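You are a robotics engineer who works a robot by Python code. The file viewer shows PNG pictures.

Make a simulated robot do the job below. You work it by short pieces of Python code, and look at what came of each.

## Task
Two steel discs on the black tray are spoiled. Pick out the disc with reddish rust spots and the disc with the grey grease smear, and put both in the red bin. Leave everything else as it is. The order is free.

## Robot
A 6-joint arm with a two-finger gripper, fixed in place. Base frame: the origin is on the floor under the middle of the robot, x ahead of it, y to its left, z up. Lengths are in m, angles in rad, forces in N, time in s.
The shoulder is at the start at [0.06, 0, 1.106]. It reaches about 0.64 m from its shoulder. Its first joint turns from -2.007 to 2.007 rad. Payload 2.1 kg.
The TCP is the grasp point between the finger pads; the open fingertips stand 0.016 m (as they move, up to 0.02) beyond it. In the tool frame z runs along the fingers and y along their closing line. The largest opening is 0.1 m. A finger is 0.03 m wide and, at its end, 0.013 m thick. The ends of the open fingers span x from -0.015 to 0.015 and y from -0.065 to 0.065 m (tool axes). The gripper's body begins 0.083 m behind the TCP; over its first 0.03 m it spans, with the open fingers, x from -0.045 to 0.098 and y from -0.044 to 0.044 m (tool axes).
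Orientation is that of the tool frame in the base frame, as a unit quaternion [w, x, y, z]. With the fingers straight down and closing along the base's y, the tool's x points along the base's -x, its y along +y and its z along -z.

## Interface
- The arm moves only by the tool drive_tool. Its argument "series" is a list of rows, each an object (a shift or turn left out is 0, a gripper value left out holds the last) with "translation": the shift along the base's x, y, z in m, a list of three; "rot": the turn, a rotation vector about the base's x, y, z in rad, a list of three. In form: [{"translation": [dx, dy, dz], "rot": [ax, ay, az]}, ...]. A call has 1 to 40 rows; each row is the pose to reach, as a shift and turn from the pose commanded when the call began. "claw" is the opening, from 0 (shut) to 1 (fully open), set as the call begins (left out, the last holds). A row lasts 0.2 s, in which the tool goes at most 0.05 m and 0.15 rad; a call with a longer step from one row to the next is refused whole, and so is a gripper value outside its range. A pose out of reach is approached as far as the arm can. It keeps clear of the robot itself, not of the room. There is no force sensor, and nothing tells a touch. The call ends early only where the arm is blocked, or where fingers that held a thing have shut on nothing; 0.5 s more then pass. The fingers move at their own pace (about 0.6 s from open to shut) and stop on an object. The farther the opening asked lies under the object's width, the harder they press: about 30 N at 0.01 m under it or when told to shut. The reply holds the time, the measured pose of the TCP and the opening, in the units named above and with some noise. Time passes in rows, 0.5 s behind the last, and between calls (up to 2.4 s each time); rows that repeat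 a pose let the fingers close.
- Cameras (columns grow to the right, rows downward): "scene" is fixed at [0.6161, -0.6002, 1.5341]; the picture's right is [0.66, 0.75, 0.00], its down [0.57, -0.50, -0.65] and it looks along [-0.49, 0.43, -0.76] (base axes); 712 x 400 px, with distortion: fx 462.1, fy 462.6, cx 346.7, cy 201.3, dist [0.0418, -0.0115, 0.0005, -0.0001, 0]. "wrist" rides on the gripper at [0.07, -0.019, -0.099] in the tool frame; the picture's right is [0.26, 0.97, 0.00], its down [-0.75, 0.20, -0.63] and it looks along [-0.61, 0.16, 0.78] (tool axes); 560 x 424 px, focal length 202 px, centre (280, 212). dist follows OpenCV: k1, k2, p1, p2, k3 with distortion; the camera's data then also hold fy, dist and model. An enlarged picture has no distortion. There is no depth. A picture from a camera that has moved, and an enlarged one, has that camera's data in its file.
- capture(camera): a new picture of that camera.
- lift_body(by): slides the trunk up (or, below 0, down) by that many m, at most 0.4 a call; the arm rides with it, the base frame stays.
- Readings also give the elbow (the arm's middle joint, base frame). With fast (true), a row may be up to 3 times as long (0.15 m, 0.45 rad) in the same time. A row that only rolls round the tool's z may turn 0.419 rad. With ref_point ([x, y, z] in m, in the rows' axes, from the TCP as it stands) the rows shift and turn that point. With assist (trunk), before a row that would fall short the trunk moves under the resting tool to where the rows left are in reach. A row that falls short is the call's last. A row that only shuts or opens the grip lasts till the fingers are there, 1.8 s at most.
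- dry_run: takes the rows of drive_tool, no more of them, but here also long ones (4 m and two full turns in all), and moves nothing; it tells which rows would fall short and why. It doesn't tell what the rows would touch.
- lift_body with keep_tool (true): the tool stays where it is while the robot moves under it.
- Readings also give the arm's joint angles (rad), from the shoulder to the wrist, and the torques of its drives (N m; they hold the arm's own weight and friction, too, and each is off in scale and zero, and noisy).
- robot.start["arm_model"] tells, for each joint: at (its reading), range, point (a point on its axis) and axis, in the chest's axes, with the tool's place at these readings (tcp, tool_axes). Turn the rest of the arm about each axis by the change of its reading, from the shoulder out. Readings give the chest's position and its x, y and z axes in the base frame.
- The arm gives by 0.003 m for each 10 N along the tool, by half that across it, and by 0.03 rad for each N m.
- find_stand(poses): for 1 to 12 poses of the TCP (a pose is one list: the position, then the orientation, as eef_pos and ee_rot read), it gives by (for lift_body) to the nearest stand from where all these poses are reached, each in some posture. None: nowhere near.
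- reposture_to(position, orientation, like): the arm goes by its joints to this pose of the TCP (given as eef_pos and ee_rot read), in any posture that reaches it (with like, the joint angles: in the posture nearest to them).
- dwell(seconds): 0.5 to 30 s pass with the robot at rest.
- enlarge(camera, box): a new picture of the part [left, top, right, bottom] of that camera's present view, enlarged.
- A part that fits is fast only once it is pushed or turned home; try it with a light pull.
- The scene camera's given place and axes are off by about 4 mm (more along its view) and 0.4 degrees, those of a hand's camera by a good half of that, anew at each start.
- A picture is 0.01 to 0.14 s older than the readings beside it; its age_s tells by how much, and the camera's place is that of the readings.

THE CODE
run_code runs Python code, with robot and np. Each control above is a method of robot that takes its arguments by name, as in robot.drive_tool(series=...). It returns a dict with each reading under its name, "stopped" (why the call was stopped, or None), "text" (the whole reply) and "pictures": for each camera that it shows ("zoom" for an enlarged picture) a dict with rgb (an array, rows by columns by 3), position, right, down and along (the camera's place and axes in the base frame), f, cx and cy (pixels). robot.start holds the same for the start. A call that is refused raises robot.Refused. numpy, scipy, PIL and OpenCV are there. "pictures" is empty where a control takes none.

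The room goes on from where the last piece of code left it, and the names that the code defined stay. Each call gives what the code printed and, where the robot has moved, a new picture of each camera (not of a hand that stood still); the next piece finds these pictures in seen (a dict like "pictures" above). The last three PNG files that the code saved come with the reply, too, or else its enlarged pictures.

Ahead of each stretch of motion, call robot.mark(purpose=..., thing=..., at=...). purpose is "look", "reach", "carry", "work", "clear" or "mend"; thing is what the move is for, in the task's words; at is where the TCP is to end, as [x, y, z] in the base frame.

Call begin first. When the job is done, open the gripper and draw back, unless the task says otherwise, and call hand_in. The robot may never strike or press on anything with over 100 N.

Request:
begin()

```text
The code runs in /workdir/runs/start0.
t: 0.0
eef_pos: [0.0314, -0.3176, 1.1583]
ee_rot: [0.0, 0.0, 1.0, 0.0]
grip_width: 0.1
joint angles: [1.663, 0.592, 0.0, 0.571, 0.0, 1.979, -1.663]
joint torques: [-0.62, -5.85, -0.07, -2.57, -0.07, 0.03, 0.09]
elbow: [0.0458, -0.1463, 1.2704]
trunk travel left (down, up): [-0.741, 0.249]
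chest position: [0.0001, 0.0004, 1.1063]
chest axes: [[1.0, 0.0002, 0.0], [-0.0002, 1.0, 0.0], [0.0, 0.0, 1.0]]
at 0 s; pictures: scene, wrist
```

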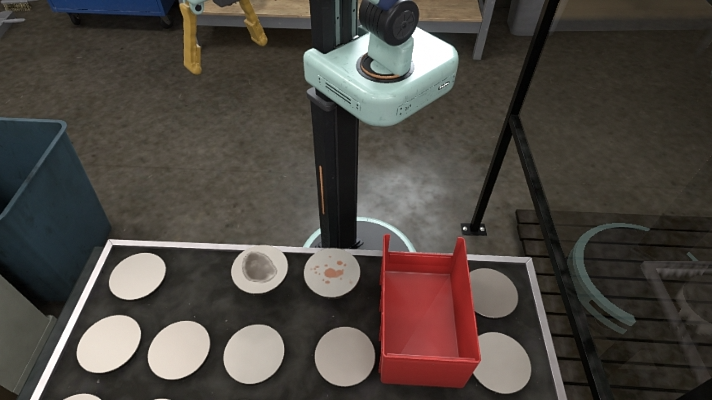

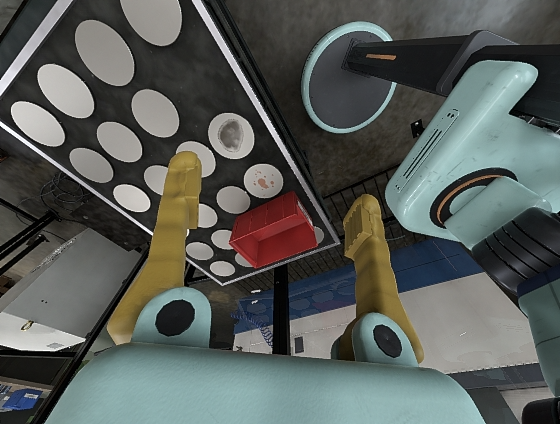

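```python
import json
s=robot.start
print({k:v for k,v in s.items() if k not in('pictures',)})
for c,p in s['pictures'].items():
    print(c,{k:v for k,v in p.items() if k!='rgb'})
z1=robot.enlarge(camera='scene',box=[215,225,385,320])
z2=robot.enlarge(camera='wrist',box=[190,95,330,215])
z3=robot.enlarge(camera='scene',box=[0,200,356,400])
for z in (z1,z2,z3):
    print({k:v for k,v in z['pictures']['zoom'].items() if k!='rgb'}, z['pictures']['zoom']['rgb'].shape)
```

```text
{'stopped': None, 'text': 't: 0.0\neef_pos: [0.0314, -0.3176, 1.1583]\nee_rot: [0.0, 0.0, 1.0, 0.0]\ngrip_width: 0.1\njoint angles: [1.663, 0.592, 0.0, 0.571, 0.0, 1.979, -1.663]\njoint torques: [-0.62, -5.85, -0.07, -2.57, -0.07, 0.03, 0.09]\nelbow: [0.0458, -0.1463, 1.2704]\ntrunk travel left (down, up): [-0.741, 0.249]\nchest position: [0.0001, 0.0004, 1.1063]\nchest axes: [[1.0, 0.0002, 0.0], [-0.0002, 1.0, 0.0], [0.0, 0.0, 1.0]]', 't': 0.0, 'eef_pos': [0.0314, -0.3176, 1.1583], 'ee_rot': [0.0, 0.0, 1.0, 0.0], 'grip_width': 0.1, 'joint angles': [1.663, 0.592, 0.0, 0.571, 0.0, 1.979, -1.663], 'joint torques': [-0.62, -5.85, -0.07, -2.57, -0.07, 0.03, 0.09], 'elbow': [0.0458, -0.1463, 1.2704], 'trunk travel left (down, up)': [-0.741, 0.249], 'chest position': [0.0001, 0.0004, 1.1063], 'chest axes': [[1.0, 0.0002, 0.0], [-0.0002, 1.0, 0.0], [0.0, 0.0, 1.0]], 'arm_model': {'at': [1.6626, 0.59149, 0.0, 0.57107, -0.00017, 1.97903, -1.6626], 'range': [[-1.95477, 1.95477], [-0.31416, 2.70526], [0.0, 0.0], [0.03491, 2.56563], [-2.86234, 2.86234], [-2.00713, 2.00713], [-3.00197, 3.00197]], 'point': [[0.06, 0.0, -0.1], [0.0601, 0.0, 0.0], [0.0567, -0.0364, 0.0544], [0.0466, -0.146, 0.1646], [0.0423, -0.1931, 0.2178], [0.0308, -0.3184, 0.2722], [0.0308, -0.3184, 0.2022]], 'axis': [[0.0, 0.0, -1.0], [0.9958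, -0.0916, 0.0], [0.0, 0.0, 0.0], [0.9958, -0.0916, 0.0], [-0.084, -0.9139, 0.3972], [0.9958, -0.0916, -0.0001], [-0.0001, -0.0001, -1.0]], 'slides': [False, False, False, False, False, False, False], 'tcp': [0.0307, -0.3184, 0.0522], 'tool_axes': [[-1.0, -0.0001, 0.0001], [-0.0001, 1.0, -0.0001], [-0.0001, -0.0001, -1.0]]}}
scene {'position': array([ 0.6161, -0.6002,  1.5341]), 'right': array([0.6626, 0.7489, 0.    ]), 'down': array([ 0.5699, -0.5043, -0.6488]), 'along': array([-0.4859,  0.4299, -0.761 ]), 'f': 462.1, 'cx': 346.7, 'cy': 201.3, 'fy': 462.6, 'dist': array([ 0.0418, -0.0115,  0.0005, -0.0001,  0.    ]), 'model': 'radial', 'age_s': 0.088}
wrist {'position': array([-0.0397, -0.337 ,  1.2564]), 'right': array([-2.578e-01,  9.662e-01,  4.000e-04]), 'down': array([0.7491, 0.1996, 0.6315]), 'along': array([ 0.6102,  0.1631, -0.7753]), 'f': 201.8, 'cx': 280.0, 'cy': 212.0, 'age_s': 0.023}
{'position': array([ 0.6161, -0.6002,  1.5341]), 'right': array([0.6626, 0.7489, 0.    ]), 'down': array([ 0.5699, -0.5043, -0.6488]), 'along': array([-0.4859,  0.4299, -0.761 ]), 'f': 1940.6, 'cx': 551.1, 'cy': -99.0, 'age_s': 0.088} (398, 712, 3)
{'position': array([-0.0397, -0.337 ,  1.2564]), 'right': array([-2.578e-01,  9.662e-01,  4.000e-04]), 'down': array([0.7491, 0.1996, 0.6315]), 'along': array([ 0.6102,  0.1631, -0.7753]), 'f': 713.1, 'cx': 350.7, 'cy': 413.4, 'age_s': 0.023} (424, 560, 3)
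{'position': array([ 0.6161, -0.6002,  1.5341]), 'right': array([0.6626, 0.7489, 0.    ]), 'down': array([ 0.5699, -0.5043, -0.6488]), 'along': array([-0.4859,  0.4299, -0.761 ]), 'f': 926.6, 'cx': 687.5, 'cy': 2.6, 'age_s': 0.088} (398, 712, 3)
at 0 s; pictures: 002_zoom.png, 003_zoom.png, 004_zoom.png
```

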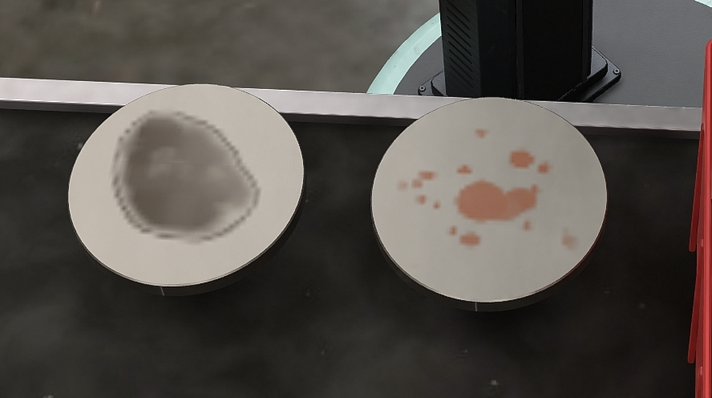

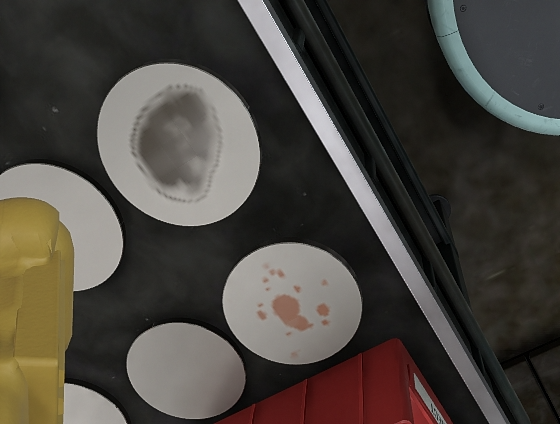

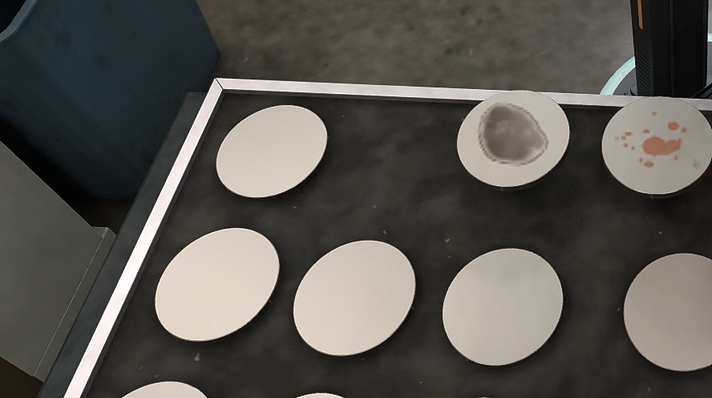

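```python
import cv2
from PIL import Image
from scipy.optimize import least_squares
def ray(p,u,v):
    if 'dist' in p:
        K=np.array([[p['f'],0,p['cx']],[0,p['fy'],p['cy']],[0,0,1]])
        x,y=cv2.undistortPoints(np.array([[[u,v]]],float),K,np.array(p['dist']))[0,0]
    else:
        x=(u-p['cx'])/p['f'];y=(v-p['cy'])/p['f']
    d=p['along']+x*p['right']+y*p['down']
    return np.array(p['position']),d/np.linalg.norm(d)
def onz(p,u,v,z):
    o,d=ray(p,u,v);return o+d*(z-o[2])/d[2]
def proj(p,X):
    X=np.atleast_2d(X)-p['position']
    x=X@p['right']/(X@p['along']);y=X@p['down']/(X@p['along'])
    if 'dist' in p:
        k1,k2,p1,p2,k3=p['dist'];r=x*x+y*y;k=1+k1*r+k2*r*r
        x,y=x*k+2*p1*x*y+p2*(r+2*x*x),y*k+p1*(r+2*y*y)+2*p2*x*y
    return np.c_[p['cx']+p['f']*x,p['cy']+p.get('fy',p['f'])*y]
def tri(*obs):
    A=np.zeros((3,3));b=np.zeros(3);R=[]
    for p,u,v in obs:
        o,d=ray(p,u,v);M=np.eye(3)-np.outer(d,d);A+=M;b+=M@o;R.append((o,M))
    X=np.linalg.solve(A,b)
    return X,[np.linalg.norm(M@(X-o)) for o,M in R]
Z1=z1['pictures']['zoom'];Z2=z2['pictures']['zoom']
def save(a,n,g=1,sc=1):
    a=(255*(a/255.)**g).astype(np.uint8)
    if sc!=1:a=cv2.resize(a,None,fx=sc,fy=sc,interpolation=cv2.INTER_CUBIC)
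    Image.fromarray(a).save(n)
save(Z1['rgb'],'a.png',0.5,2)
z4=robot.enlarge(camera='scene',box=[330,220,560,400]);Z4=z4['pictures']['zoom']
z5=robot.enlarge(camera='wrist',box=[170,170,350,300]);Z5=z5['pictures']['zoom']
save(Z4['rgb'],'b.png',0.7,2);save(Z5['rgb'],'c.png',0.7,2)
print(tri((Z1,186,185),(Z2,179,144)),tri((Z1,489,200),(Z2,292,303)))
```

```text
(array([ 0.14635957, -0.40735253,  0.77078754]), [np.float64(0.001005118006556677), np.float64(0.0010051180065566493)]) (array([ 0.24545259, -0.30882638,  0.77265542]), [np.float64(0.0010602621825795283), np.float64(0.0010602621825796475)])
at 0 s; pictures: a.png, b.png, c.png
```

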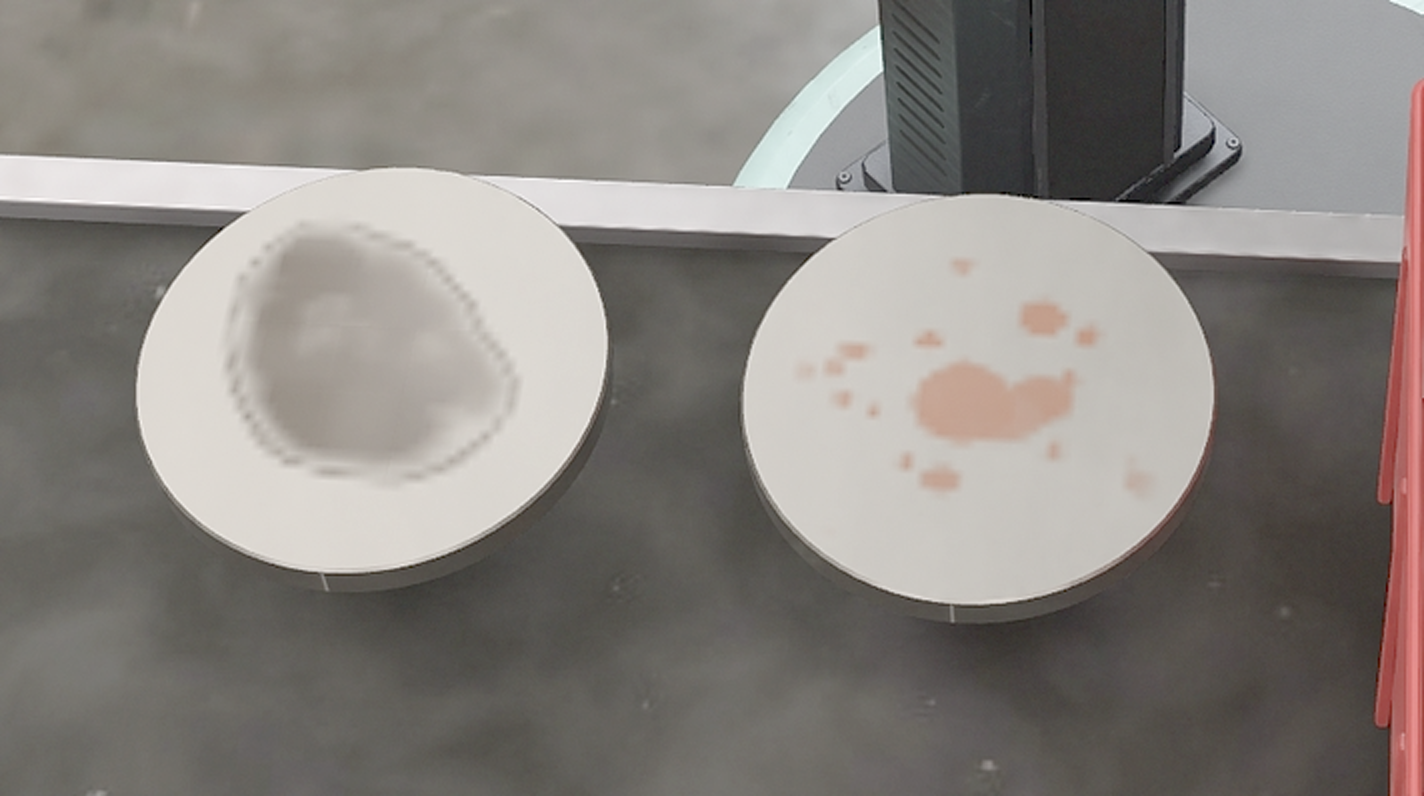

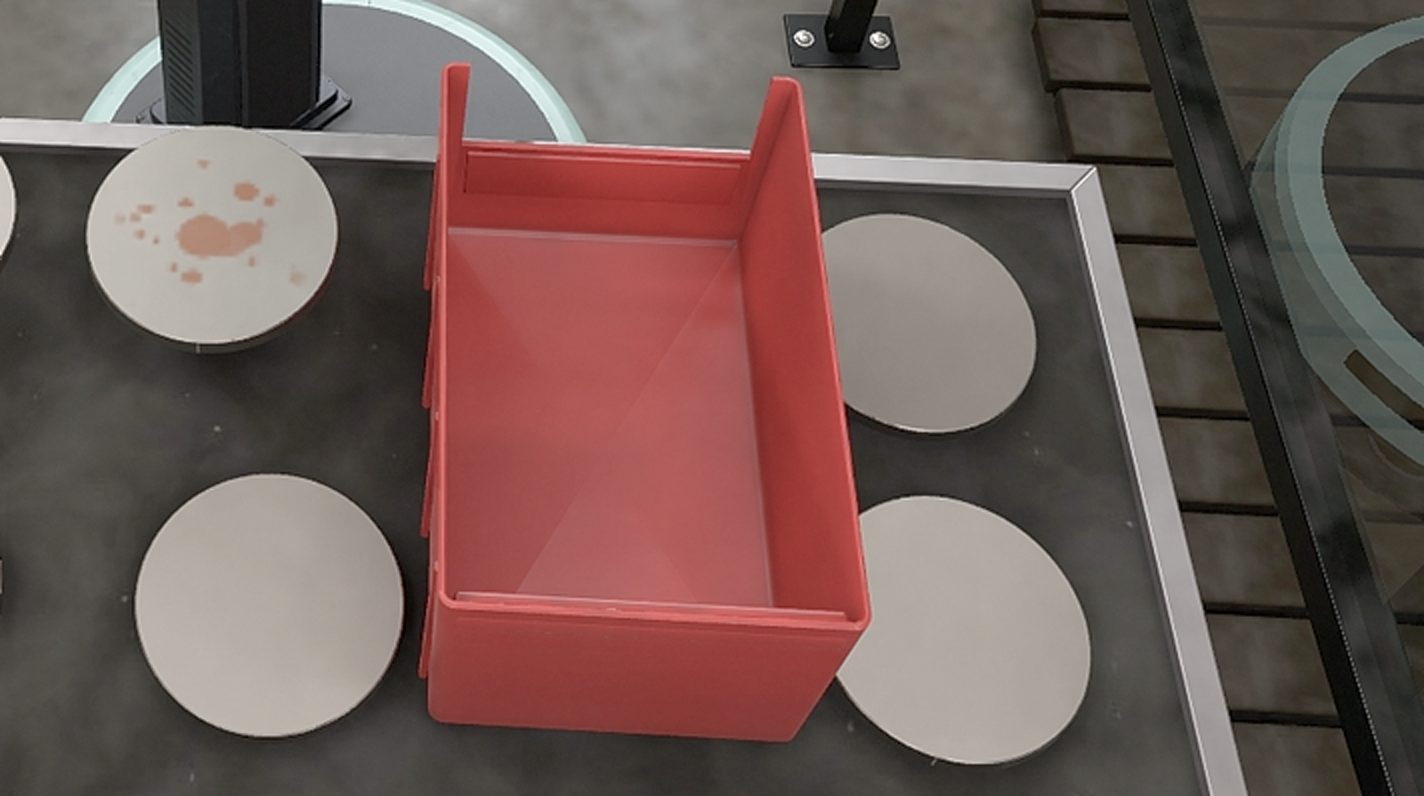

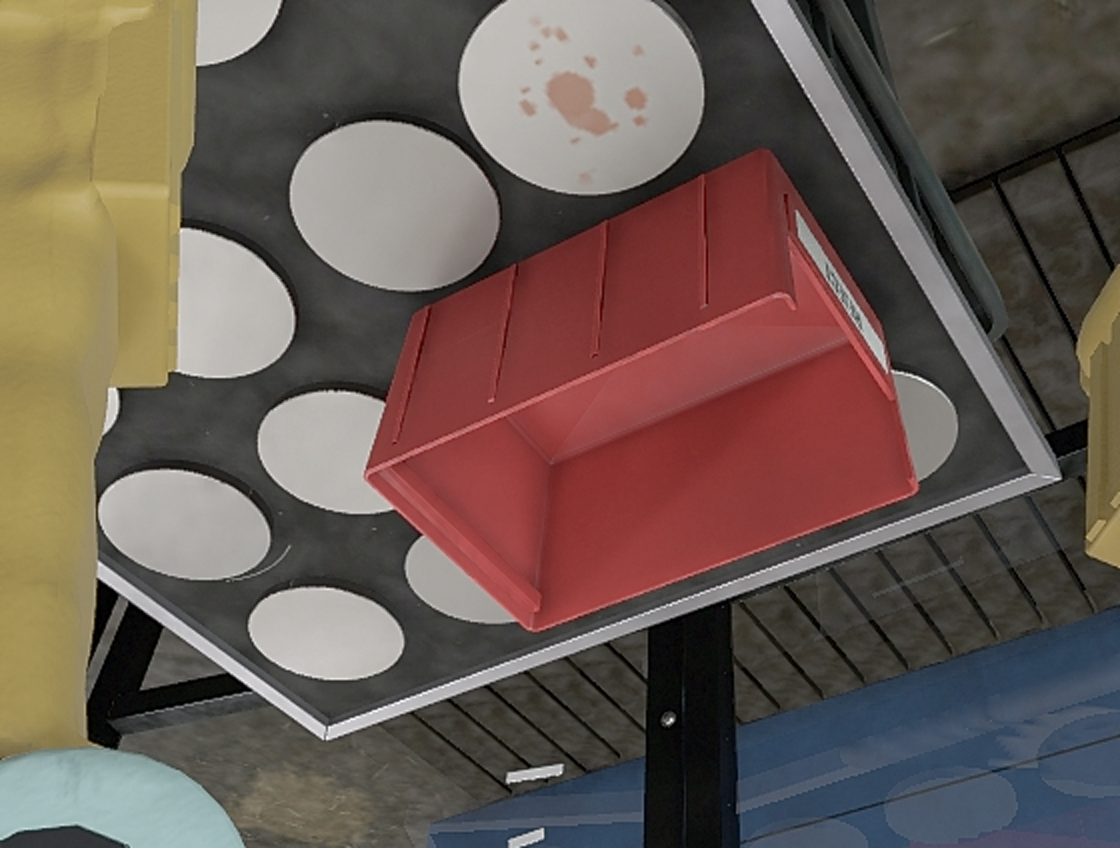

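```python
def rim(p,u,v,thr=120,show=None):
    g=p['rgb'].min(axis=2).astype(np.uint8)
    m=(g>thr).astype(np.uint8)
    cs,_=cv2.findContours(m,cv2.RETR_EXTERNAL,cv2.CHAIN_APPROX_NONE)
    for c in cs:
        if cv2.pointPolygonTest(c,(float(u),float(v)),False)>0: return c[:,0,:].astype(float)
def fitc(obs,x0):
    def res(x):
        r=[]
        for p,pts in obs:
            X=np.array([onz(p,u,v,x[2]) for u,v in pts])
            r.append(np.linalg.norm(X[:,:2]-x[:2],axis=1)-x[3])
        return np.concatenate(r)
    o=least_squares(res,x0,loss='soft_l1',f_scale=0.001)
    return o.x,np.sqrt(np.mean(o.fun**2))
def sub(c,f=None,n=4):
    c=c[::n]
    return c if f is None else c[f(c)]
g1=sub(rim(Z1,186,260),lambda c:(c[:,1]>135)&(c[:,0]<330));r1=sub(rim(Z1,489,270),lambda c:(c[:,1]>140)&(c[:,0]>340)&(c[:,0]<630))
g2=sub(rim(Z2,240,144,90));r2=sub(rim(Z2,240,303,90))
print(fitc([(Z1,g1),(Z2,g2)],[.146,-.407,.77,.05]))
print(fitc([(Z1,r1),(Z2,r2)],[.245,-.309,.77,.05]))
for z in (0.74,0.77,0.8):
  for p,pts in ((Z1,g1),(Z2,g2),(Z1,r1),(Z2,r2)):
    X=np.array([onz(p,u,v,z) for u,v in pts])
    print(z,np.round(np.hstack(cv2.fitEllipse((X[:,:2]*1000).astype(np.float32))),1))
S=s['pictures']['scene'];W=s['pictures']['wrist']
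print('neighbor',tri((Z4,134,302),(Z5,197,102)))
print('tray corner',tri((Z4,548,83),(Z5,530,239)))
print('bin top corners',tri((Z4,222,301),(Z5,183,237)),tri((Z4,434,313),(Z5,267,315)),tri((Z4,397,39),(Z5,458,246)),tri((Z4,226,32),(Z5,394,148)))
print('bin bottom',tri((Z4,215,359),(Z5,207,156)))
print('bin floor',tri((Z4,369,121),(Z5,425,169)))
```

```text
(array([ 0.14775136, -0.40659452,  0.77646906,  0.05369983]), np.float64(0.0012786423112832888))
(array([ 0.24564227, -0.30910294,  0.77776691,  0.05347584]), np.float64(0.001098785265587008))
0.74 [ 124.4 -398.7  111.   113.7   47.7]
0.74 [ 162.7 -410.3  114.3  115.5   54.2]
0.74 [ 226.7 -295.3  111.   113.8   45. ]
0.74 [ 268.7 -305.1  114.5  115.4   66.9]
0.77 [ 143.  -406.3  106.9  109.4   47.7]
0.77 [ 151.  -406.   107.6  108.8   54.2]
0.77 [ 241.4 -306.9  106.8  109.5   45. ]
0.77 [ 250.8 -307.   107.8  108.7   66.9]
0.8 [ 161.6 -413.9  102.7  105.1   47.7]
0.8 [ 139.2 -401.8  101.   102.1   54.2]
0.8 [ 256.1 -318.4  102.6  105.2   45. ]
0.8 [ 232.9 -308.8  101.2  102.    66.9]
neighbor (array([ 0.36835145, -0.38521599,  0.72364994]), [np.float64(0.000802286160379403), np.float64(0.0008022861603793226)])
tray corner (array([0.46840397, 0.04021611, 0.7283198 ]), [np.float64(0.00034268904464675225), np.float64(0.0003426890446468591)])
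bin top corners (array([ 0.44396951, -0.3696533 ,  0.84090065]), [np.float64(0.0014309461384697322), np.float64(0.0014309461384697253)]) (array([ 0.54606428, -0.26733209,  0.84199811]), [np.float64(0.0014751545302167152), np.float64(0.0014751545302168257)]) (array([ 0.38240601, -0.10812747,  0.84556873]), [np.float64(0.001160917875628457), np.float64(0.001160917875628454)]) (array([ 0.2823276 , -0.20623118,  0.84201558]), [np.float64(0.0015714895230970695), np.float64(0.0015714895230971465)])
bin bottom (array([ 0.44328146, -0.36640287,  0.71957098]), [np.float64(0.0012414886111021654), np.float64(0.001241488611102253)])
bin floor (array([ 0.38695008, -0.12521013,  0.73654852]), [np.float64(0.002977436846140725), np.float64(0.0029774368461407902)])
at 0 s; pictures: none, as the robot has not moved
```

```python
za=robot.enlarge(camera='wrist',box=[195,100,289,171])['pictures']['zoom']
zb=robot.enlarge(camera='wrist',box=[220,145,314,216])['pictures']['zoom']
zc=robot.enlarge(camera='scene',box=[235,255,365,328])['pictures']['zoom']
zd=robot.enlarge(camera='wrist',box=[0,0,350,300])['pictures']['zoom']
save(np.hstack([za['rgb'],zb['rgb']]),'a.png',0.5,1.5);save(zc['rgb'],'b.png',0.45,2);save(zd['rgb'],'c.png',0.8,2.4)
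for n,(a,b) in {'A':((137,276),(151,14)),'B':((109,343),(104,53)),'C':((179,349),(155,112)),'C2':((179,349),(104,53)),'D':((254,353),(195,160)),'D2':((254,353),(155,112)),'E':((345,356),(233,200))}.items():
    print(n,tri((S,*a),(W,*b)))
```

```text
A (array([-0.02608841, -0.58591417,  0.72932082]), [np.float64(0.0032871768914090383), np.float64(0.003287176891408843)])
B (array([ 0.06348441, -0.68783659,  0.72139973]), [np.float64(0.0007684859397675345), np.float64(0.0007684859397675456)])
C (array([ 0.15715886, -0.59979539,  0.71962346]), [np.float64(0.0007044598801696122), np.float64(0.0007044598801697703)])
C2 (array([ 0.09987348, -0.64230747,  0.70509411]), [np.float64(0.061033701286641005), np.float64(0.06103370128664112)])
D (array([ 0.2571447 , -0.50368265,  0.72672023]), [np.float64(4.166296814524422e-05), np.float64(4.166296814550408e-05)])
D2 (array([ 0.20004296, -0.55194144,  0.69927893]), [np.float64(0.06723796890904064), np.float64(0.06723796890904074)])
E (array([ 0.3688958 , -0.38534927,  0.72543791]), [np.float64(0.00015953671567385693), np.float64(0.00015953671567383185)])
at 0 s; pictures: a.png, b.png, c.png
```

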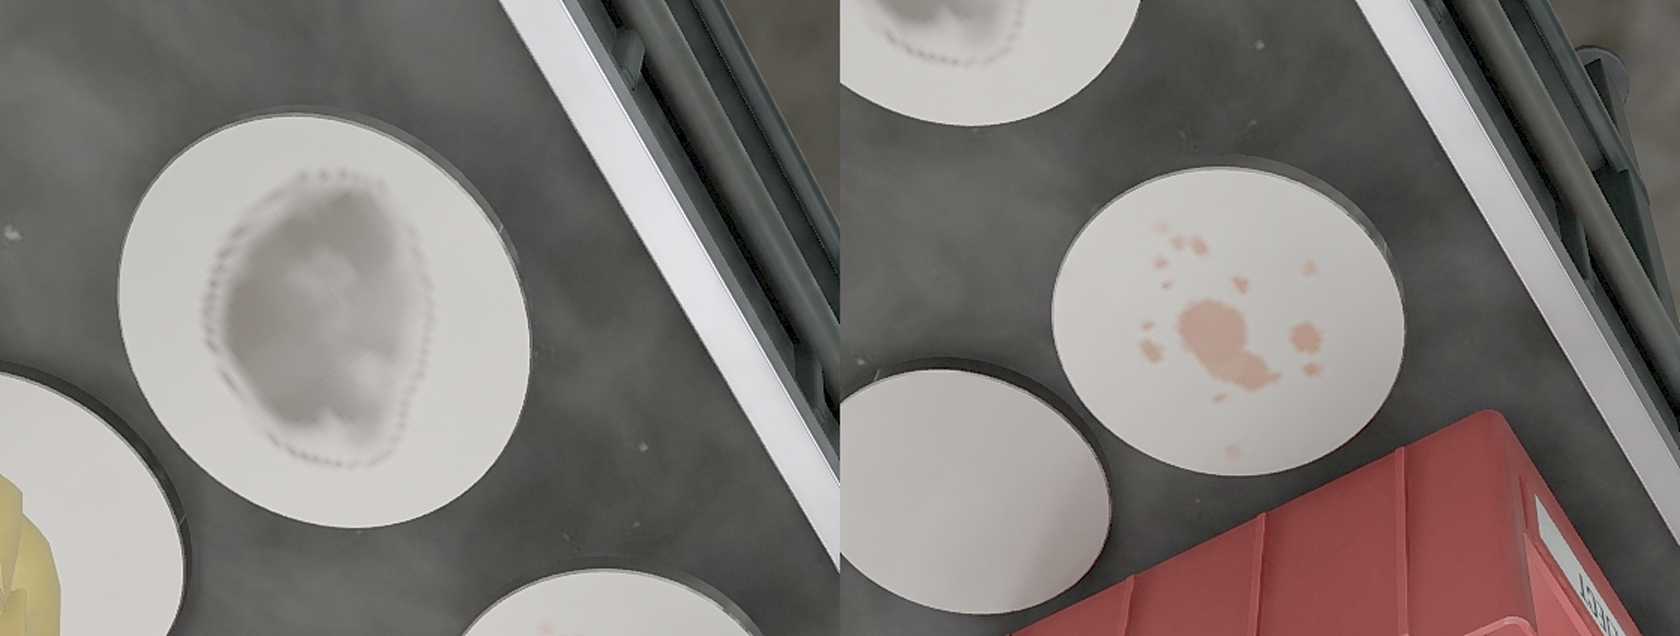

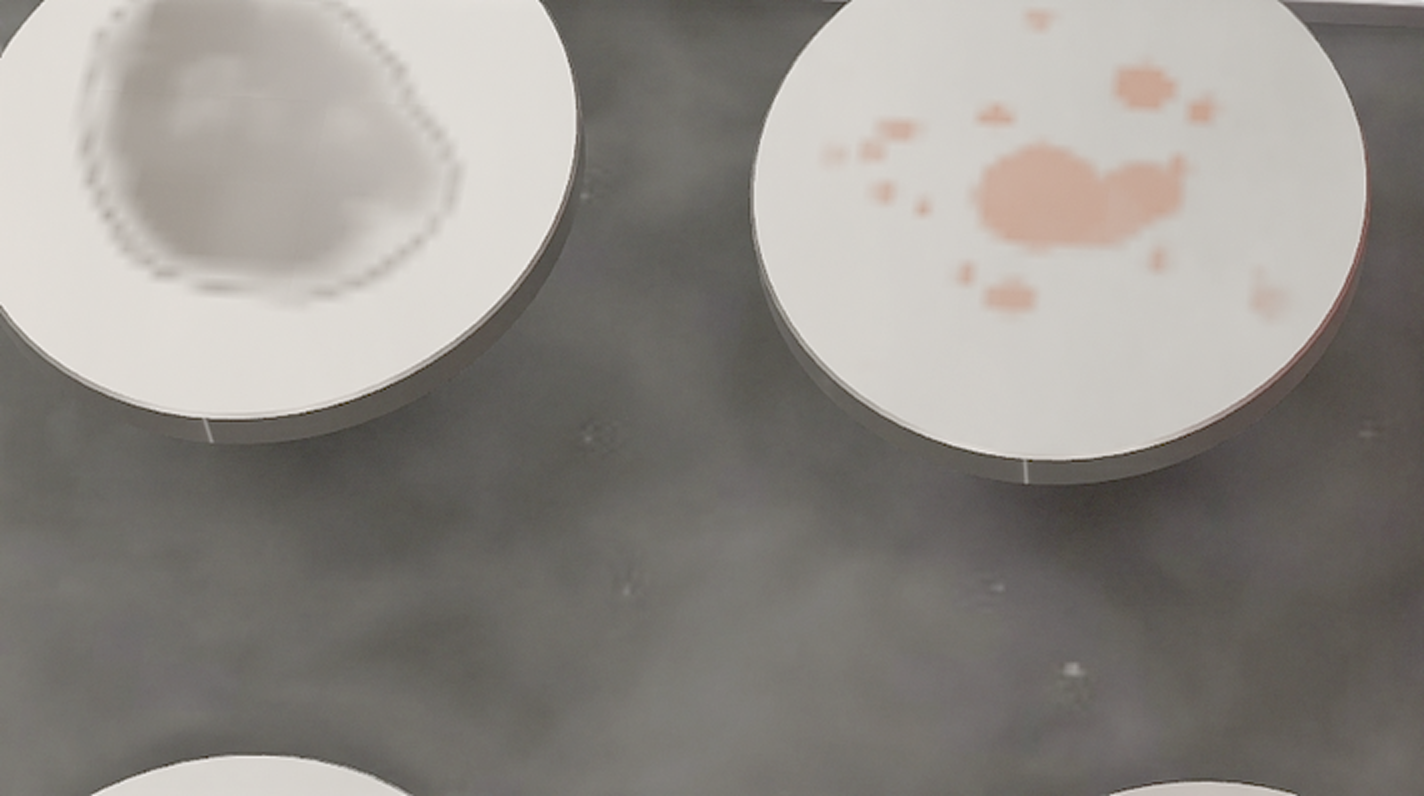

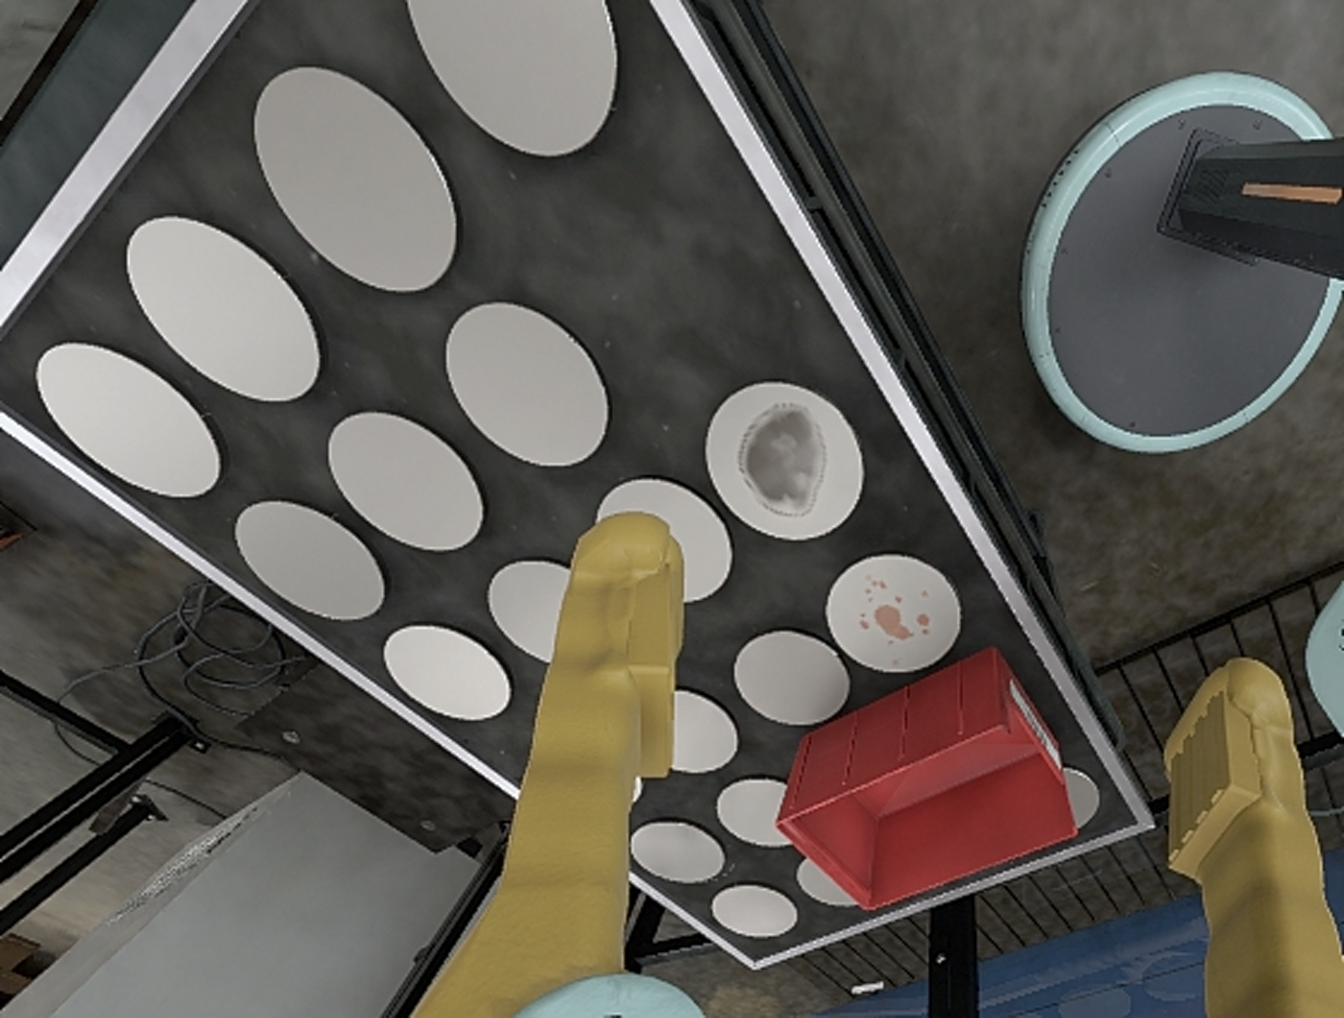

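```python
ze=robot.enlarge(camera='scene',box=[150,0,310,90])['pictures']['zoom']
zf=robot.enlarge(camera='scene',box=[270,0,500,130])['pictures']['zoom']
save(ze['rgb'],'a.png',0.8,1.5);save(zf['rgb'],'b.png',0.8,1.5);save(W['rgb'],'c.png',0.7,2.5)
print('front wall top',tri((Z4,375,77),(Z5,444,196)),tri((Z4,232,71),(Z5,395,124)))
for uv in ((108,240),(531,258)): print(onz(S,*uv,0.728))
for uv in ((224,114),(369,121),(386,302)): print(onz(Z4,*uv,0.722),onz(Z4,*uv,0.73))
```

```text
front wall top (array([ 0.37587763, -0.11507369,  0.78629218]), [np.float64(0.00128919486627546), np.float64(0.0012891948662756127)]) (array([ 0.29176527, -0.20101134,  0.7925095 ]), [np.float64(0.00404008284820843), np.float64(0.004040082848208507)])
[-0.15323633 -0.59482149  0.728     ]
[0.46820234 0.03822298 0.728     ]
[ 0.28974839 -0.20702215  0.722     ] [ 0.29296328 -0.21089534  0.73      ]
[ 0.38282831 -0.11305594  0.722     ] [ 0.38512627 -0.1178548   0.73      ]
[ 0.50237299 -0.23327991  0.722     ] [ 0.50349331 -0.23689444  0.73      ]
at 0 s; pictures: a.png, b.png, c.png
```

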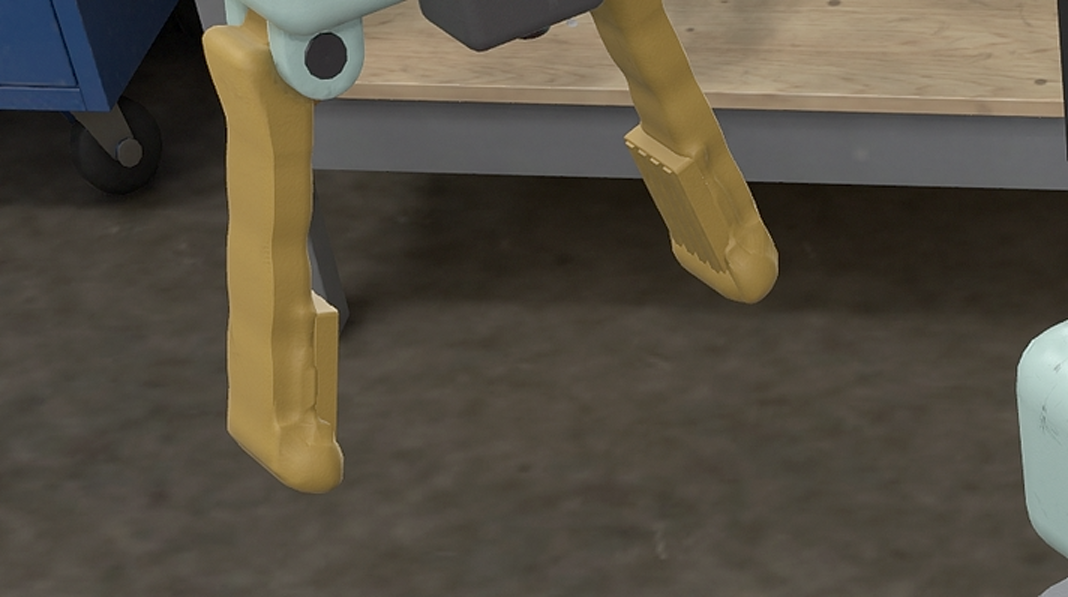

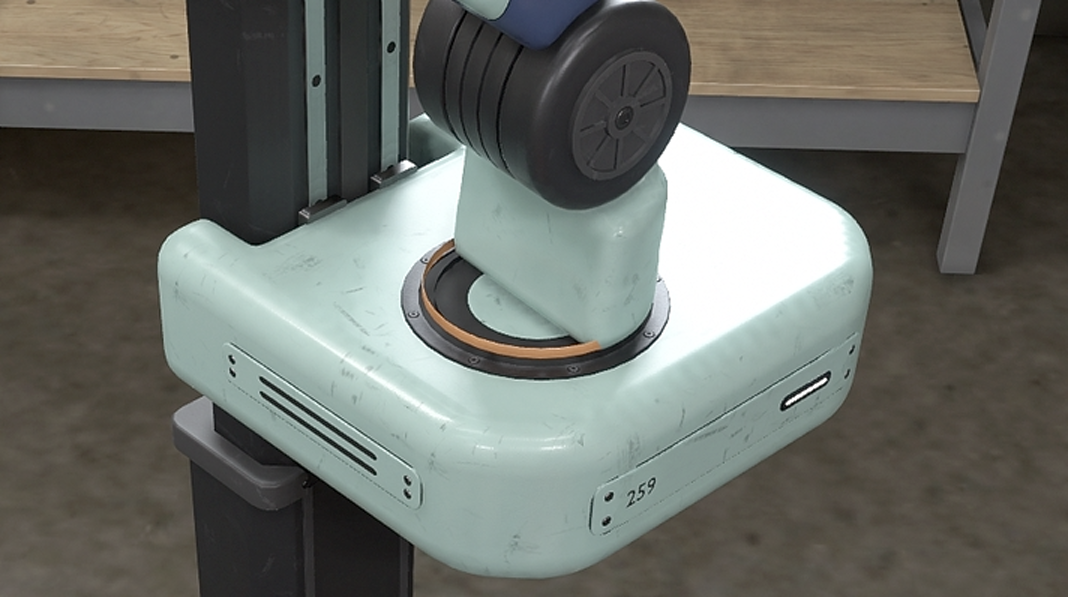

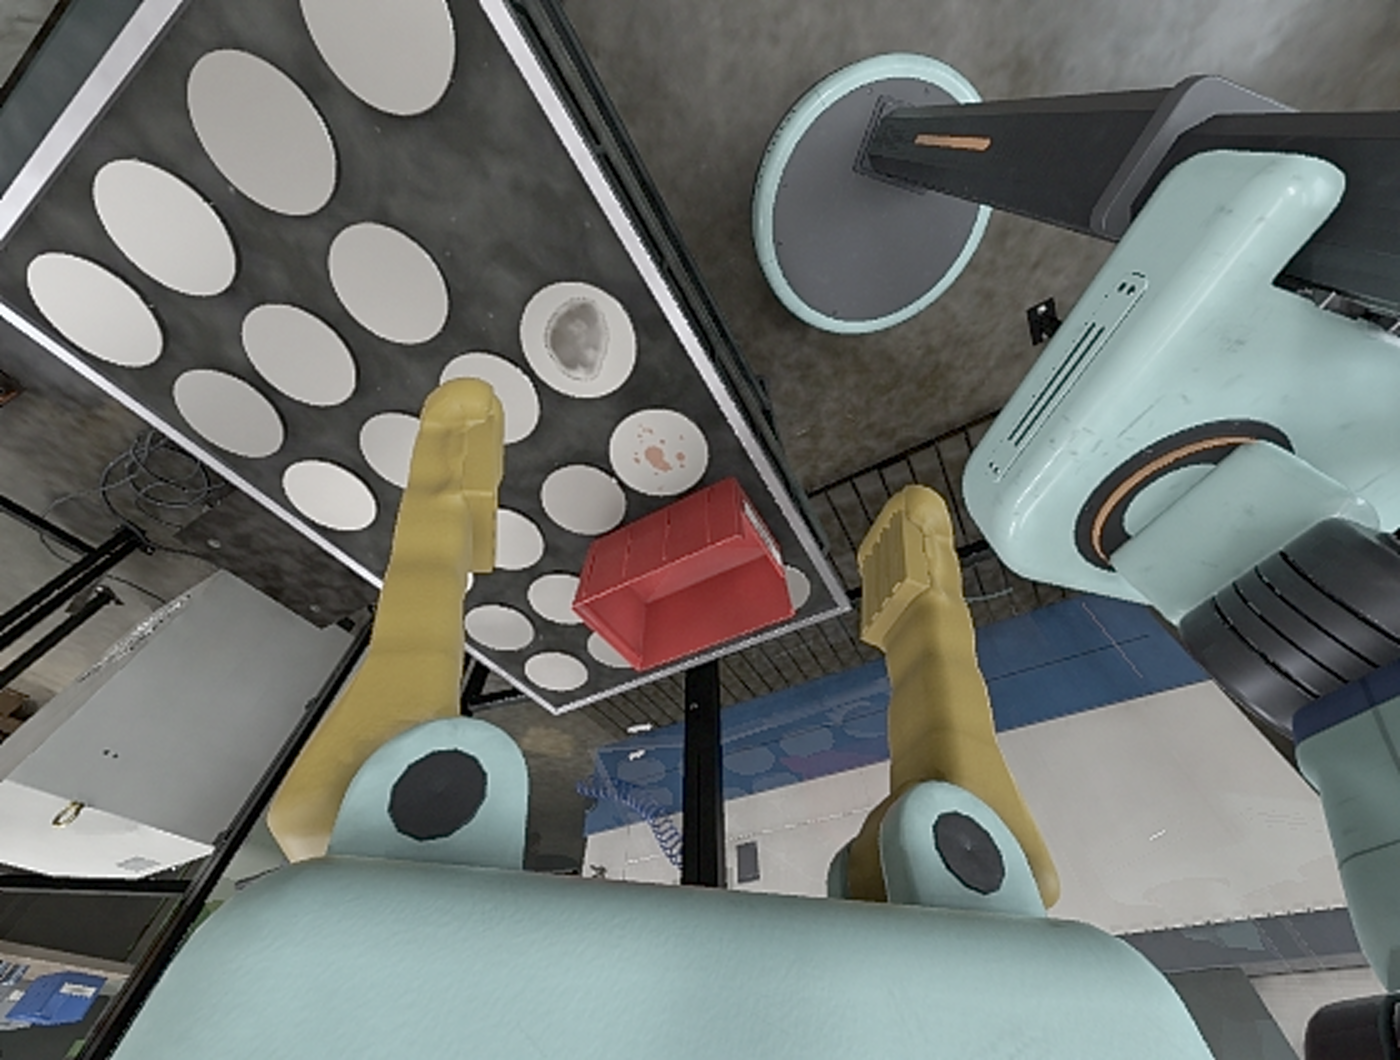

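```python
from scipy.spatial.transform import Rotation as Rot, Slerp
def q2R(q): return Rot.from_quat([q[1],q[2],q[3],q[0]])
def R2q(R):
    q=R.as_quat();return [float(q[3]),float(q[0]),float(q[1]),float(q[2])]
P0=np.array(s['eef_pos']);R0=q2R(s['ee_rot'])
def tool(X): return R0.inv().apply(X-P0).round(4)
def onx(p,u,v,xt):
    o,d=ray(p,u,v);X=o+d*((P0[0]-xt)-o[0])/d[0];return tool(X)
for x in (0.012,0.015,0.018):
    print(x,'wrist pivots',onx(W,437/2.5,793/2.5,x),onx(W,968/2.5,852/2.5,x),'scene pivot',onx(ze,325/1.5,56/1.5,-x))
for x in (0.008,0.012,0.015):
    print(x,'scene pad +y top',onx(ze,680/1.5,172/1.5,-x),'bot',onx(ze,728/1.5,272/1.5,-x),'tip',onx(ze,755/1.5,302/1.5,-x),' far top',onx(ze,625/1.5,140/1.5,x),'far bot',onx(ze,672/1.5,242/1.5,x))
    print(x,'scene pad -y top',onx(ze,338/1.5,310/1.5,-x),'bot',onx(ze,336/1.5,440/1.5,-x),'heel',onx(ze,204/1.5,35/1.5,x),'back',onx(ze,228/1.5,120/1.5,x),onx(ze,228/1.5,430/1.5,x))
print('chest',tri((zf,230/1.5,358/1.5),(W,1121/2.5,288/2.5)),tri((zf,407/1.5,480/1.5),(W,997/2.5,470/2.5)))
for uv in((200,222),(540,450),(850,215)): print(onz(zf,uv[0]/1.5,uv[1]/1.5,1.0))
am=s['arm_model'];at=np.array(am['at']);rng=np.array(am['range'])
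def fk(q,h):
    R=Rot.identity();t=np.zeros(3);pts=[]
    for i in range(7):
        p=np.array(am['point'][i]);a=np.array(am['axis'][i])
        pts.append(R.apply(p)+t)
        if i==2: continue
        Ri=Rot.from_rotvec(a/np.linalg.norm(a)*(q[i]-at[i]))
        t=t+R.apply(p-Ri.apply(p));R=R*Ri
    off=np.array([0,0,h])
    return R.apply(am['tcp'])+t+off,R*Rot.from_matrix(np.array(am['tool_axes']).T),np.array(pts)+off
print(fk(s['joint angles'],1.1063)[0])
```

```text
0.012 wrist pivots [ 0.012  -0.0317 -0.0749] [ 0.012   0.0305 -0.075 ] scene pivot [-0.012  -0.0367 -0.0734]
0.015 wrist pivots [ 0.015  -0.0311 -0.076 ] [ 0.015   0.028  -0.0762] scene pivot [-0.015 -0.038 -0.075]
0.018 wrist pivots [ 0.018  -0.0305 -0.0772] [ 0.018   0.0255 -0.0773] scene pivot [-0.018  -0.0393 -0.0766]
0.008 scene pad +y top [-0.008   0.0405 -0.0187] bot [-0.008   0.0487  0.0091] tip [-0.008   0.0547  0.0192]  far top [ 0.008   0.0369 -0.0212] far bot [0.008  0.0444 0.0068]
0.008 scene pad -y top [-0.008  -0.0461 -0.0192] bot [-0.008  -0.0542  0.009 ] heel [ 0.008  -0.052  -0.0753] back [ 0.008  -0.052  -0.0574] [ 0.008 -0.071  0.007]
0.012 scene pad +y top [-0.012   0.0383 -0.0212] bot [-0.012   0.0464  0.0064] tip [-0.012   0.0523  0.0164]  far top [ 0.012   0.0391 -0.0188] far bot [0.012  0.0466 0.0094]
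0.012 scene pad -y top [-0.012  -0.0477 -0.0217] bot [-0.012  -0.0558  0.0063] heel [ 0.012  -0.0504 -0.0733] back [ 0.012  -0.0504 -0.0552] [ 0.012  -0.0696  0.0096]
0.015 scene pad +y top [-0.015   0.0366 -0.0231] bot [-0.015   0.0447  0.0044] tip [-0.015   0.0506  0.0144]  far top [ 0.015   0.0407 -0.017 ] far bot [0.015  0.0483 0.0113]
0.015 scene pad -y top [-0.015  -0.049  -0.0235] bot [-0.015  -0.057   0.0043] heel [ 0.015  -0.0493 -0.0718] back [ 0.015  -0.0493 -0.0536] [ 0.015  -0.0685  0.0116]
chest (array([-0.03020548, -0.1050575 ,  0.97095178]), [np.float64(0.00045368726543320426), np.float64(0.0004536872654331688)]) (array([ 0.08421568, -0.10065194,  0.96992632]), [np.float64(0.0017494957891629652), np.float64(0.0017494957891629765)])
[-0.08766961 -0.07363581  1.        ]
[ 0.13485348 -0.07614105  1.        ]
[0.10471807 0.15262591 1.        ]
[ 0.03060305 -0.31843233  1.15834902]
at 0 s; pictures: none, as the robot has not moved
```

```python
tv=np.array([0.7006,0.7136,0]);nv=np.array([0.7136,-0.7006,0]);up=np.array([0,0,1.])
def NT(n,t,z): return n*nv+t*tv+z*up
def nt(X): X=np.asarray(X);return np.stack([X@nv,X@tv,X@up],-1)
def ori(yaw,pitch):
    y,p=np.radians([yaw,pitch]);f=np.cos(y)*nv+np.sin(y)*tv
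    z=np.cos(p)*f-np.sin(p)*up;x=np.cross(f,up);return Rot.from_matrix(np.c_[x,np.cross(z,x),z])
idx=[0,1,3,4,5,6]
def ik(P,R,h,q0):
    def res(v):
        q=np.zeros(7);q[idx]=v;p,r,_=fk(q,h)
        return np.r_[p-P,0.2*(r*R.inv()).as_rotvec()]
    o=least_squares(res,np.array(q0)[idx]);q=np.zeros(7);q[idx]=o.x
    return q,np.linalg.norm(o.fun),min((q-rng[:,0])[idx].min(),(rng[:,1]-q)[idx].min())
G=np.array([0.1478,-0.4066,0.7765]);RU=np.array([0.2456,-0.3091,0.7775])
def fdir(yaw): y=np.radians(yaw);return np.cos(y)*nv+np.sin(y)*tv
np.set_printoptions(precision=3,suppress=True,linewidth=150)
for h in (0.78,0.85,0.92):
    print('h',h)
    for nm,C,yaws in(('G',G,(-20,-10,0)),('R',RU,(15,25,35))):
        for yaw in yaws:
            for back in (0.10,0.035):
                P=C-back*fdir(yaw)
                print(nm,yaw,back,*ik(P,ori(yaw,12),h,[1.7,0.6,0,2.2,-1.8,1.2,0]))
    print('bin',*ik(NT(0.51,0.12,0.80),ori(0,50),h,[0.6,0.6,0,1.4,0,0.8,-1.57]))
```

```text
h 0.78
G -20 0.1 [ 1.946 -0.005  0.     2.769 -4.063  1.116  1.876] 1.4814252132935948e-13 -1.2006650155724272
G -20 0.035 [ 1.681  0.17   0.     2.518 -3.809  0.987  1.852] 1.5218026112972374e-10 -0.9464022426776157
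G -10 0.1 [ 2.137  0.156  0.     2.539 -1.311 -1.217 -1.129] 5.453793151807892e-09 -0.18205680271778313
G -10 0.035 [ 1.848  0.263  0.     2.365 -4.2    1.069  2.024] 2.107674588836413e-10 -1.33790487615321
G 0 0.1 [ 2.207  0.327  0.     2.256 -1.565 -1.319 -0.998] 1.019017785414206e-09 -0.2519230619437973
G 0 0.035 [ 1.945  0.383  0.     2.156 -1.355 -1.172 -0.969] 9.04367410897914e-13 0.010157504343537793
R 15 0.1 [ 2.094  0.151  0.     2.538 -1.671 -1.387 -1.109] 6.578899593989254e-09 -0.13920188497490305
R 15 0.035 [ 1.742  0.187  0.     2.481 -1.359 -1.229 -1.097] 2.677286958910438e-10 0.08452809940317874
R 25 0.1 [ 2.071  0.328  0.     2.246 -1.818 -1.48  -1.009] 1.162293719945867e-13 -0.11661171844155227
R 25 0.035 [ 1.791  0.324  0.     2.253 -4.725  1.33   2.149] 8.370260335906987e-11 -1.8626446881454624
R 35 0.1 [ 2.025  0.505  0.     1.927 -5.066  1.594  2.246] 1.540261902344813e-15 -2.204139007655424
R 35 0.035 [ 1.796  0.467  0.     1.998 -4.891  1.445  2.253] 6.055141923440033e-14 -2.0281736118241915
bin [ 0.541  0.503  0.     1.158 -0.209  0.807 -1.244] 1.0062125283803877e-09 0.8173135246762739
h 0.85
G -20 0.1 [ 1.946  0.509  0.     2.788 -3.944  1.468  1.457] 4.674299970462695e-10 -1.081957680977644
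G -20 0.035 [ 1.681  0.544  0.     2.532 -3.706  1.305  1.607] 5.054729393408267e-09 -0.8436190444392859
G -10 0.1 [ 2.137  0.539  0.     2.554 -4.338  1.343  1.618] 5.213218675508639e-10 -1.476078247897513
G -10 0.035 [ 1.848  0.586  0.     2.378 -4.076  1.253  1.716] 1.738356440413295e-09 -1.2140958581684251
G 0 0.1 [ 2.207  0.622  0.     2.269 -4.63   1.333  1.827] 7.883720496742532e-14 -1.7672777329195566
G 0 0.035 [ 1.945  0.658  0.     2.168 -1.25  -1.249 -1.264] 6.374526040684938e-10 0.010139814762170962
R 15 0.1 [ 2.094  0.533  0.     2.554 -1.591 -1.362 -1.515] 1.7130953685308577e-08 -0.13920975393049906
R 15 0.035 [ 1.742  0.547  0.     2.497 -1.249 -1.329 -1.476] 2.5272999678583006e-12 0.06859216449819927
R 25 0.1 [ 2.071  0.621  0.     2.26  -1.78  -1.41  -1.309] 3.0443870703154268e-09 -0.1166112026665016
R 25 0.035 [ 1.79   0.618  0.     2.267 -1.508 -1.338 -1.309] 3.019122991529732e-08 0.16466645045453832
R 35 0.1 [ 2.024  0.743  0.     1.94  -1.92  -1.508 -1.131] 1.8866308991472005e-14 -0.06951174483053624
R 35 0.035 [ 1.795  0.714  0.     2.011 -1.71  -1.403 -1.148] 9.956067951816074e-14 0.15932920390946803
bin [ 0.541  0.542  0.     1.441 -0.32   0.496 -1.106] 1.3278546608330993e-09 0.8558581663605854
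h 0.92
G -20 0.1 [ 1.946  0.992  0.     2.638 -3.948  1.7    1.218] 2.612806031155079e-10 -1.0852192036441752
G -20 0.035 [ 1.681  0.934  0.     2.412 -3.684  1.536  1.463] 7.89015477614461e-13 -0.8219817591653826
G -10 0.1 [ 2.137  0.936  0.     2.432 -4.293  1.45   1.36 ] 2.8459877152202197e-09 -1.431054942788402
G -10 0.035 [ 1.848  0.936  0.     2.269 -4.029  1.401  1.521] 1.7551317192708873e-11 -1.1665829358341804
G 0 0.1 [ 2.207  0.949  0.     2.164 -4.579  1.357  1.6  ] 5.549482616810405e-13 -1.7163525881872261
G 0 0.035 [ 1.945  0.967  0.     2.067 -4.334  1.32   1.674] 3.022700251769495e-08 -1.471485360211061
R 15 0.1 [ 2.095  0.93   0.     2.435 -4.675  1.364  1.343] 6.476217209846793e-13 -1.8122082680054796
R 15 0.035 [ 1.743  0.927  0.     2.382 -4.341  1.42   1.411] 7.204682826335634e-14 -1.478978779659506
R 25 0.1 [ 2.071  0.946  0.     2.157 -1.74  -1.368 -1.531] 3.8556799976014904e-12 -0.1166120562925097
R 25 0.035 [ 1.791  0.944  0.     2.165 -4.599  1.357  1.604] 5.627194483477017e-10 -1.7369354705071731
R 35 0.1 [ 2.024  1.02   0.     1.844 -1.904 -1.447 -1.302] 2.15494481426797e-12 -0.06951044983695498
R 35 0.035 [ 1.795  1.     0.     1.914 -1.676 -1.38  -1.339] 6.187883496072627e-13 0.1593278126765858
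bin [ 0.541  0.673  0.     1.579 -0.639  0.254 -0.766] 3.5768547177485546e-09 0.986468018534018
at 0 s; pictures: none, as the robot has not moved
```

```python
def sm(u): return u*u*(3-2*u)
def mkrows(path,Pc,Rc): return [{'translation':[float(x) for x in P-Pc],'rot':[float(x) for x in (R*Rc.inv()).as_rotvec()]} for P,R in path]
def sim(path,h,q0,Pc,Rc,pr=True):
    q=np.array(q0,float);pp,rp=Pc,Rc
    for P,R in path:
        qn,e,m=ik(P,R,h,q)
        if pr: print(nt(P),qn[idx],'marg %.2f dq %.2f step %.3f %.3f'%(m,np.abs(qn-q).max(),np.linalg.norm(P-pp),(R*rp.inv()).magnitude()),'' if e<1e-4 else 'ERR')
        q=qn;pp,rp=P,R
    return q
H=0.80
Pa=P0+up*(H-1.1063);Ppre=np.array([0.054,-0.386,0.781]);Rpre=ori(-30,20)
sl=Slerp([0,1],Rot.concatenate([R0,Rpre]))
N=18
path=[(Pa+(Ppre-Pa)*sm(i/N),sl(sm(i/N))) for i in range(1,N+1)]
q=sim(path,H,s['joint angles'],Pa,R0)
print(robot.find_stand(poses=[list(Ppre)+R2q(Rpre),list(G-0.035*fdir(-11))+R2q(ori(-11,15)),list(RU-0.035*fdir(25))+R2q(ori(25,15)),list(NT(0.51,0.12,0.80))+R2q(ori(0,50))])['text'])
print(robot.dry_run(series=mkrows(path,Pa,R0))['text'])
```

```text
[ 0.245 -0.205  0.851] [ 1.662  0.554  0.645  0.003  1.933 -1.663] marg 0.07 dq 0.07 step 0.001 0.011 
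[ 0.247 -0.206  0.85 ] [ 1.664  0.494  0.76   0.01   1.847 -1.669] marg 0.16 dq 0.12 step 0.003 0.032 
[ 0.25  -0.207  0.847] [ 1.669  0.42   0.903  0.022  1.731 -1.682] marg 0.28 dq 0.14 step 0.004 0.050 
[ 0.253 -0.209  0.843] [ 1.676  0.34   1.057  0.039  1.595 -1.702] marg 0.28 dq 0.15 step 0.005 0.065 
[ 0.257 -0.211  0.839] [ 1.685  0.259  1.216  0.062  1.445 -1.731] marg 0.27 dq 0.16 step 0.006 0.078 
[ 0.262 -0.213  0.834] [ 1.698  0.18   1.375  0.094  1.283 -1.772] marg 0.26 dq 0.16 step 0.007 0.088 
[ 0.266 -0.216  0.828] [ 1.713  0.108  1.533  0.14   1.112 -1.831] marg 0.24 dq 0.17 step 0.008 0.096 
[ 0.272 -0.218  0.822] [ 1.732  0.045  1.686  0.208  0.936 -1.915] marg 0.22 dq 0.18 step 0.008 0.101 
[ 0.277 -0.221  0.817] [ 1.753 -0.004  1.831  0.313  0.762 -2.041] marg 0.20 dq 0.17 step 0.008 0.104 
[ 0.282 -0.224  0.811] [ 1.776 -0.037  1.965  0.485  0.598 -2.238] marg 0.18 dq 0.20 step 0.008 0.104 
[ 0.287 -0.227  0.805] [ 1.8   -0.05   2.086  0.773  0.466 -2.554] marg 0.15 dq 0.32 step 0.008 0.101 
[ 0.292 -0.229  0.799] [ 1.823 -0.043  2.189  1.208  0.4   -3.02 ] marg -0.02 dq 0.47 step 0.008 0.096 
[ 0.297 -0.231  0.794] [ 1.843 -0.017  2.272  1.663  0.424 -3.51 ] marg -0.51 dq 0.49 step 0.007 0.088 
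[ 0.301 -0.233  0.79 ] [ 1.859  0.024  2.335  1.978  0.511 -3.859] marg -0.86 dq 0.35 step 0.006 0.078 
[ 0.304 -0.235  0.786] [ 1.872  0.071  2.378  2.156  0.615 -4.071] marg -1.07 dq 0.21 step 0.005 0.065 
[ 0.307 -0.236  0.783] [ 1.881  0.115  2.405  2.253  0.705 -4.195] marg -1.19 dq 0.12 step 0.004 0.050 
[ 0.308 -0.237  0.782] [ 1.887  0.146  2.419  2.3    0.766 -4.261] marg -1.26 dq 0.07 step 0.003 0.032 
[ 0.309 -0.238  0.781] [ 1.888  0.158  2.423  2.315  0.788 -4.283] marg -1.28 dq 0.02 step 0.001 0.011 
by: -0.1
would fall short: row 13, 14, 15, 16, 17, 18 (row 13: joint 6 at its end (1 is at the shoulder); short by 0.007 m and 0.087 rad; another posture of the arm reaches the last pose; with assist the robot looks for a place from which the rows are in reach)
at 0 s; pictures: scene, wrist
```

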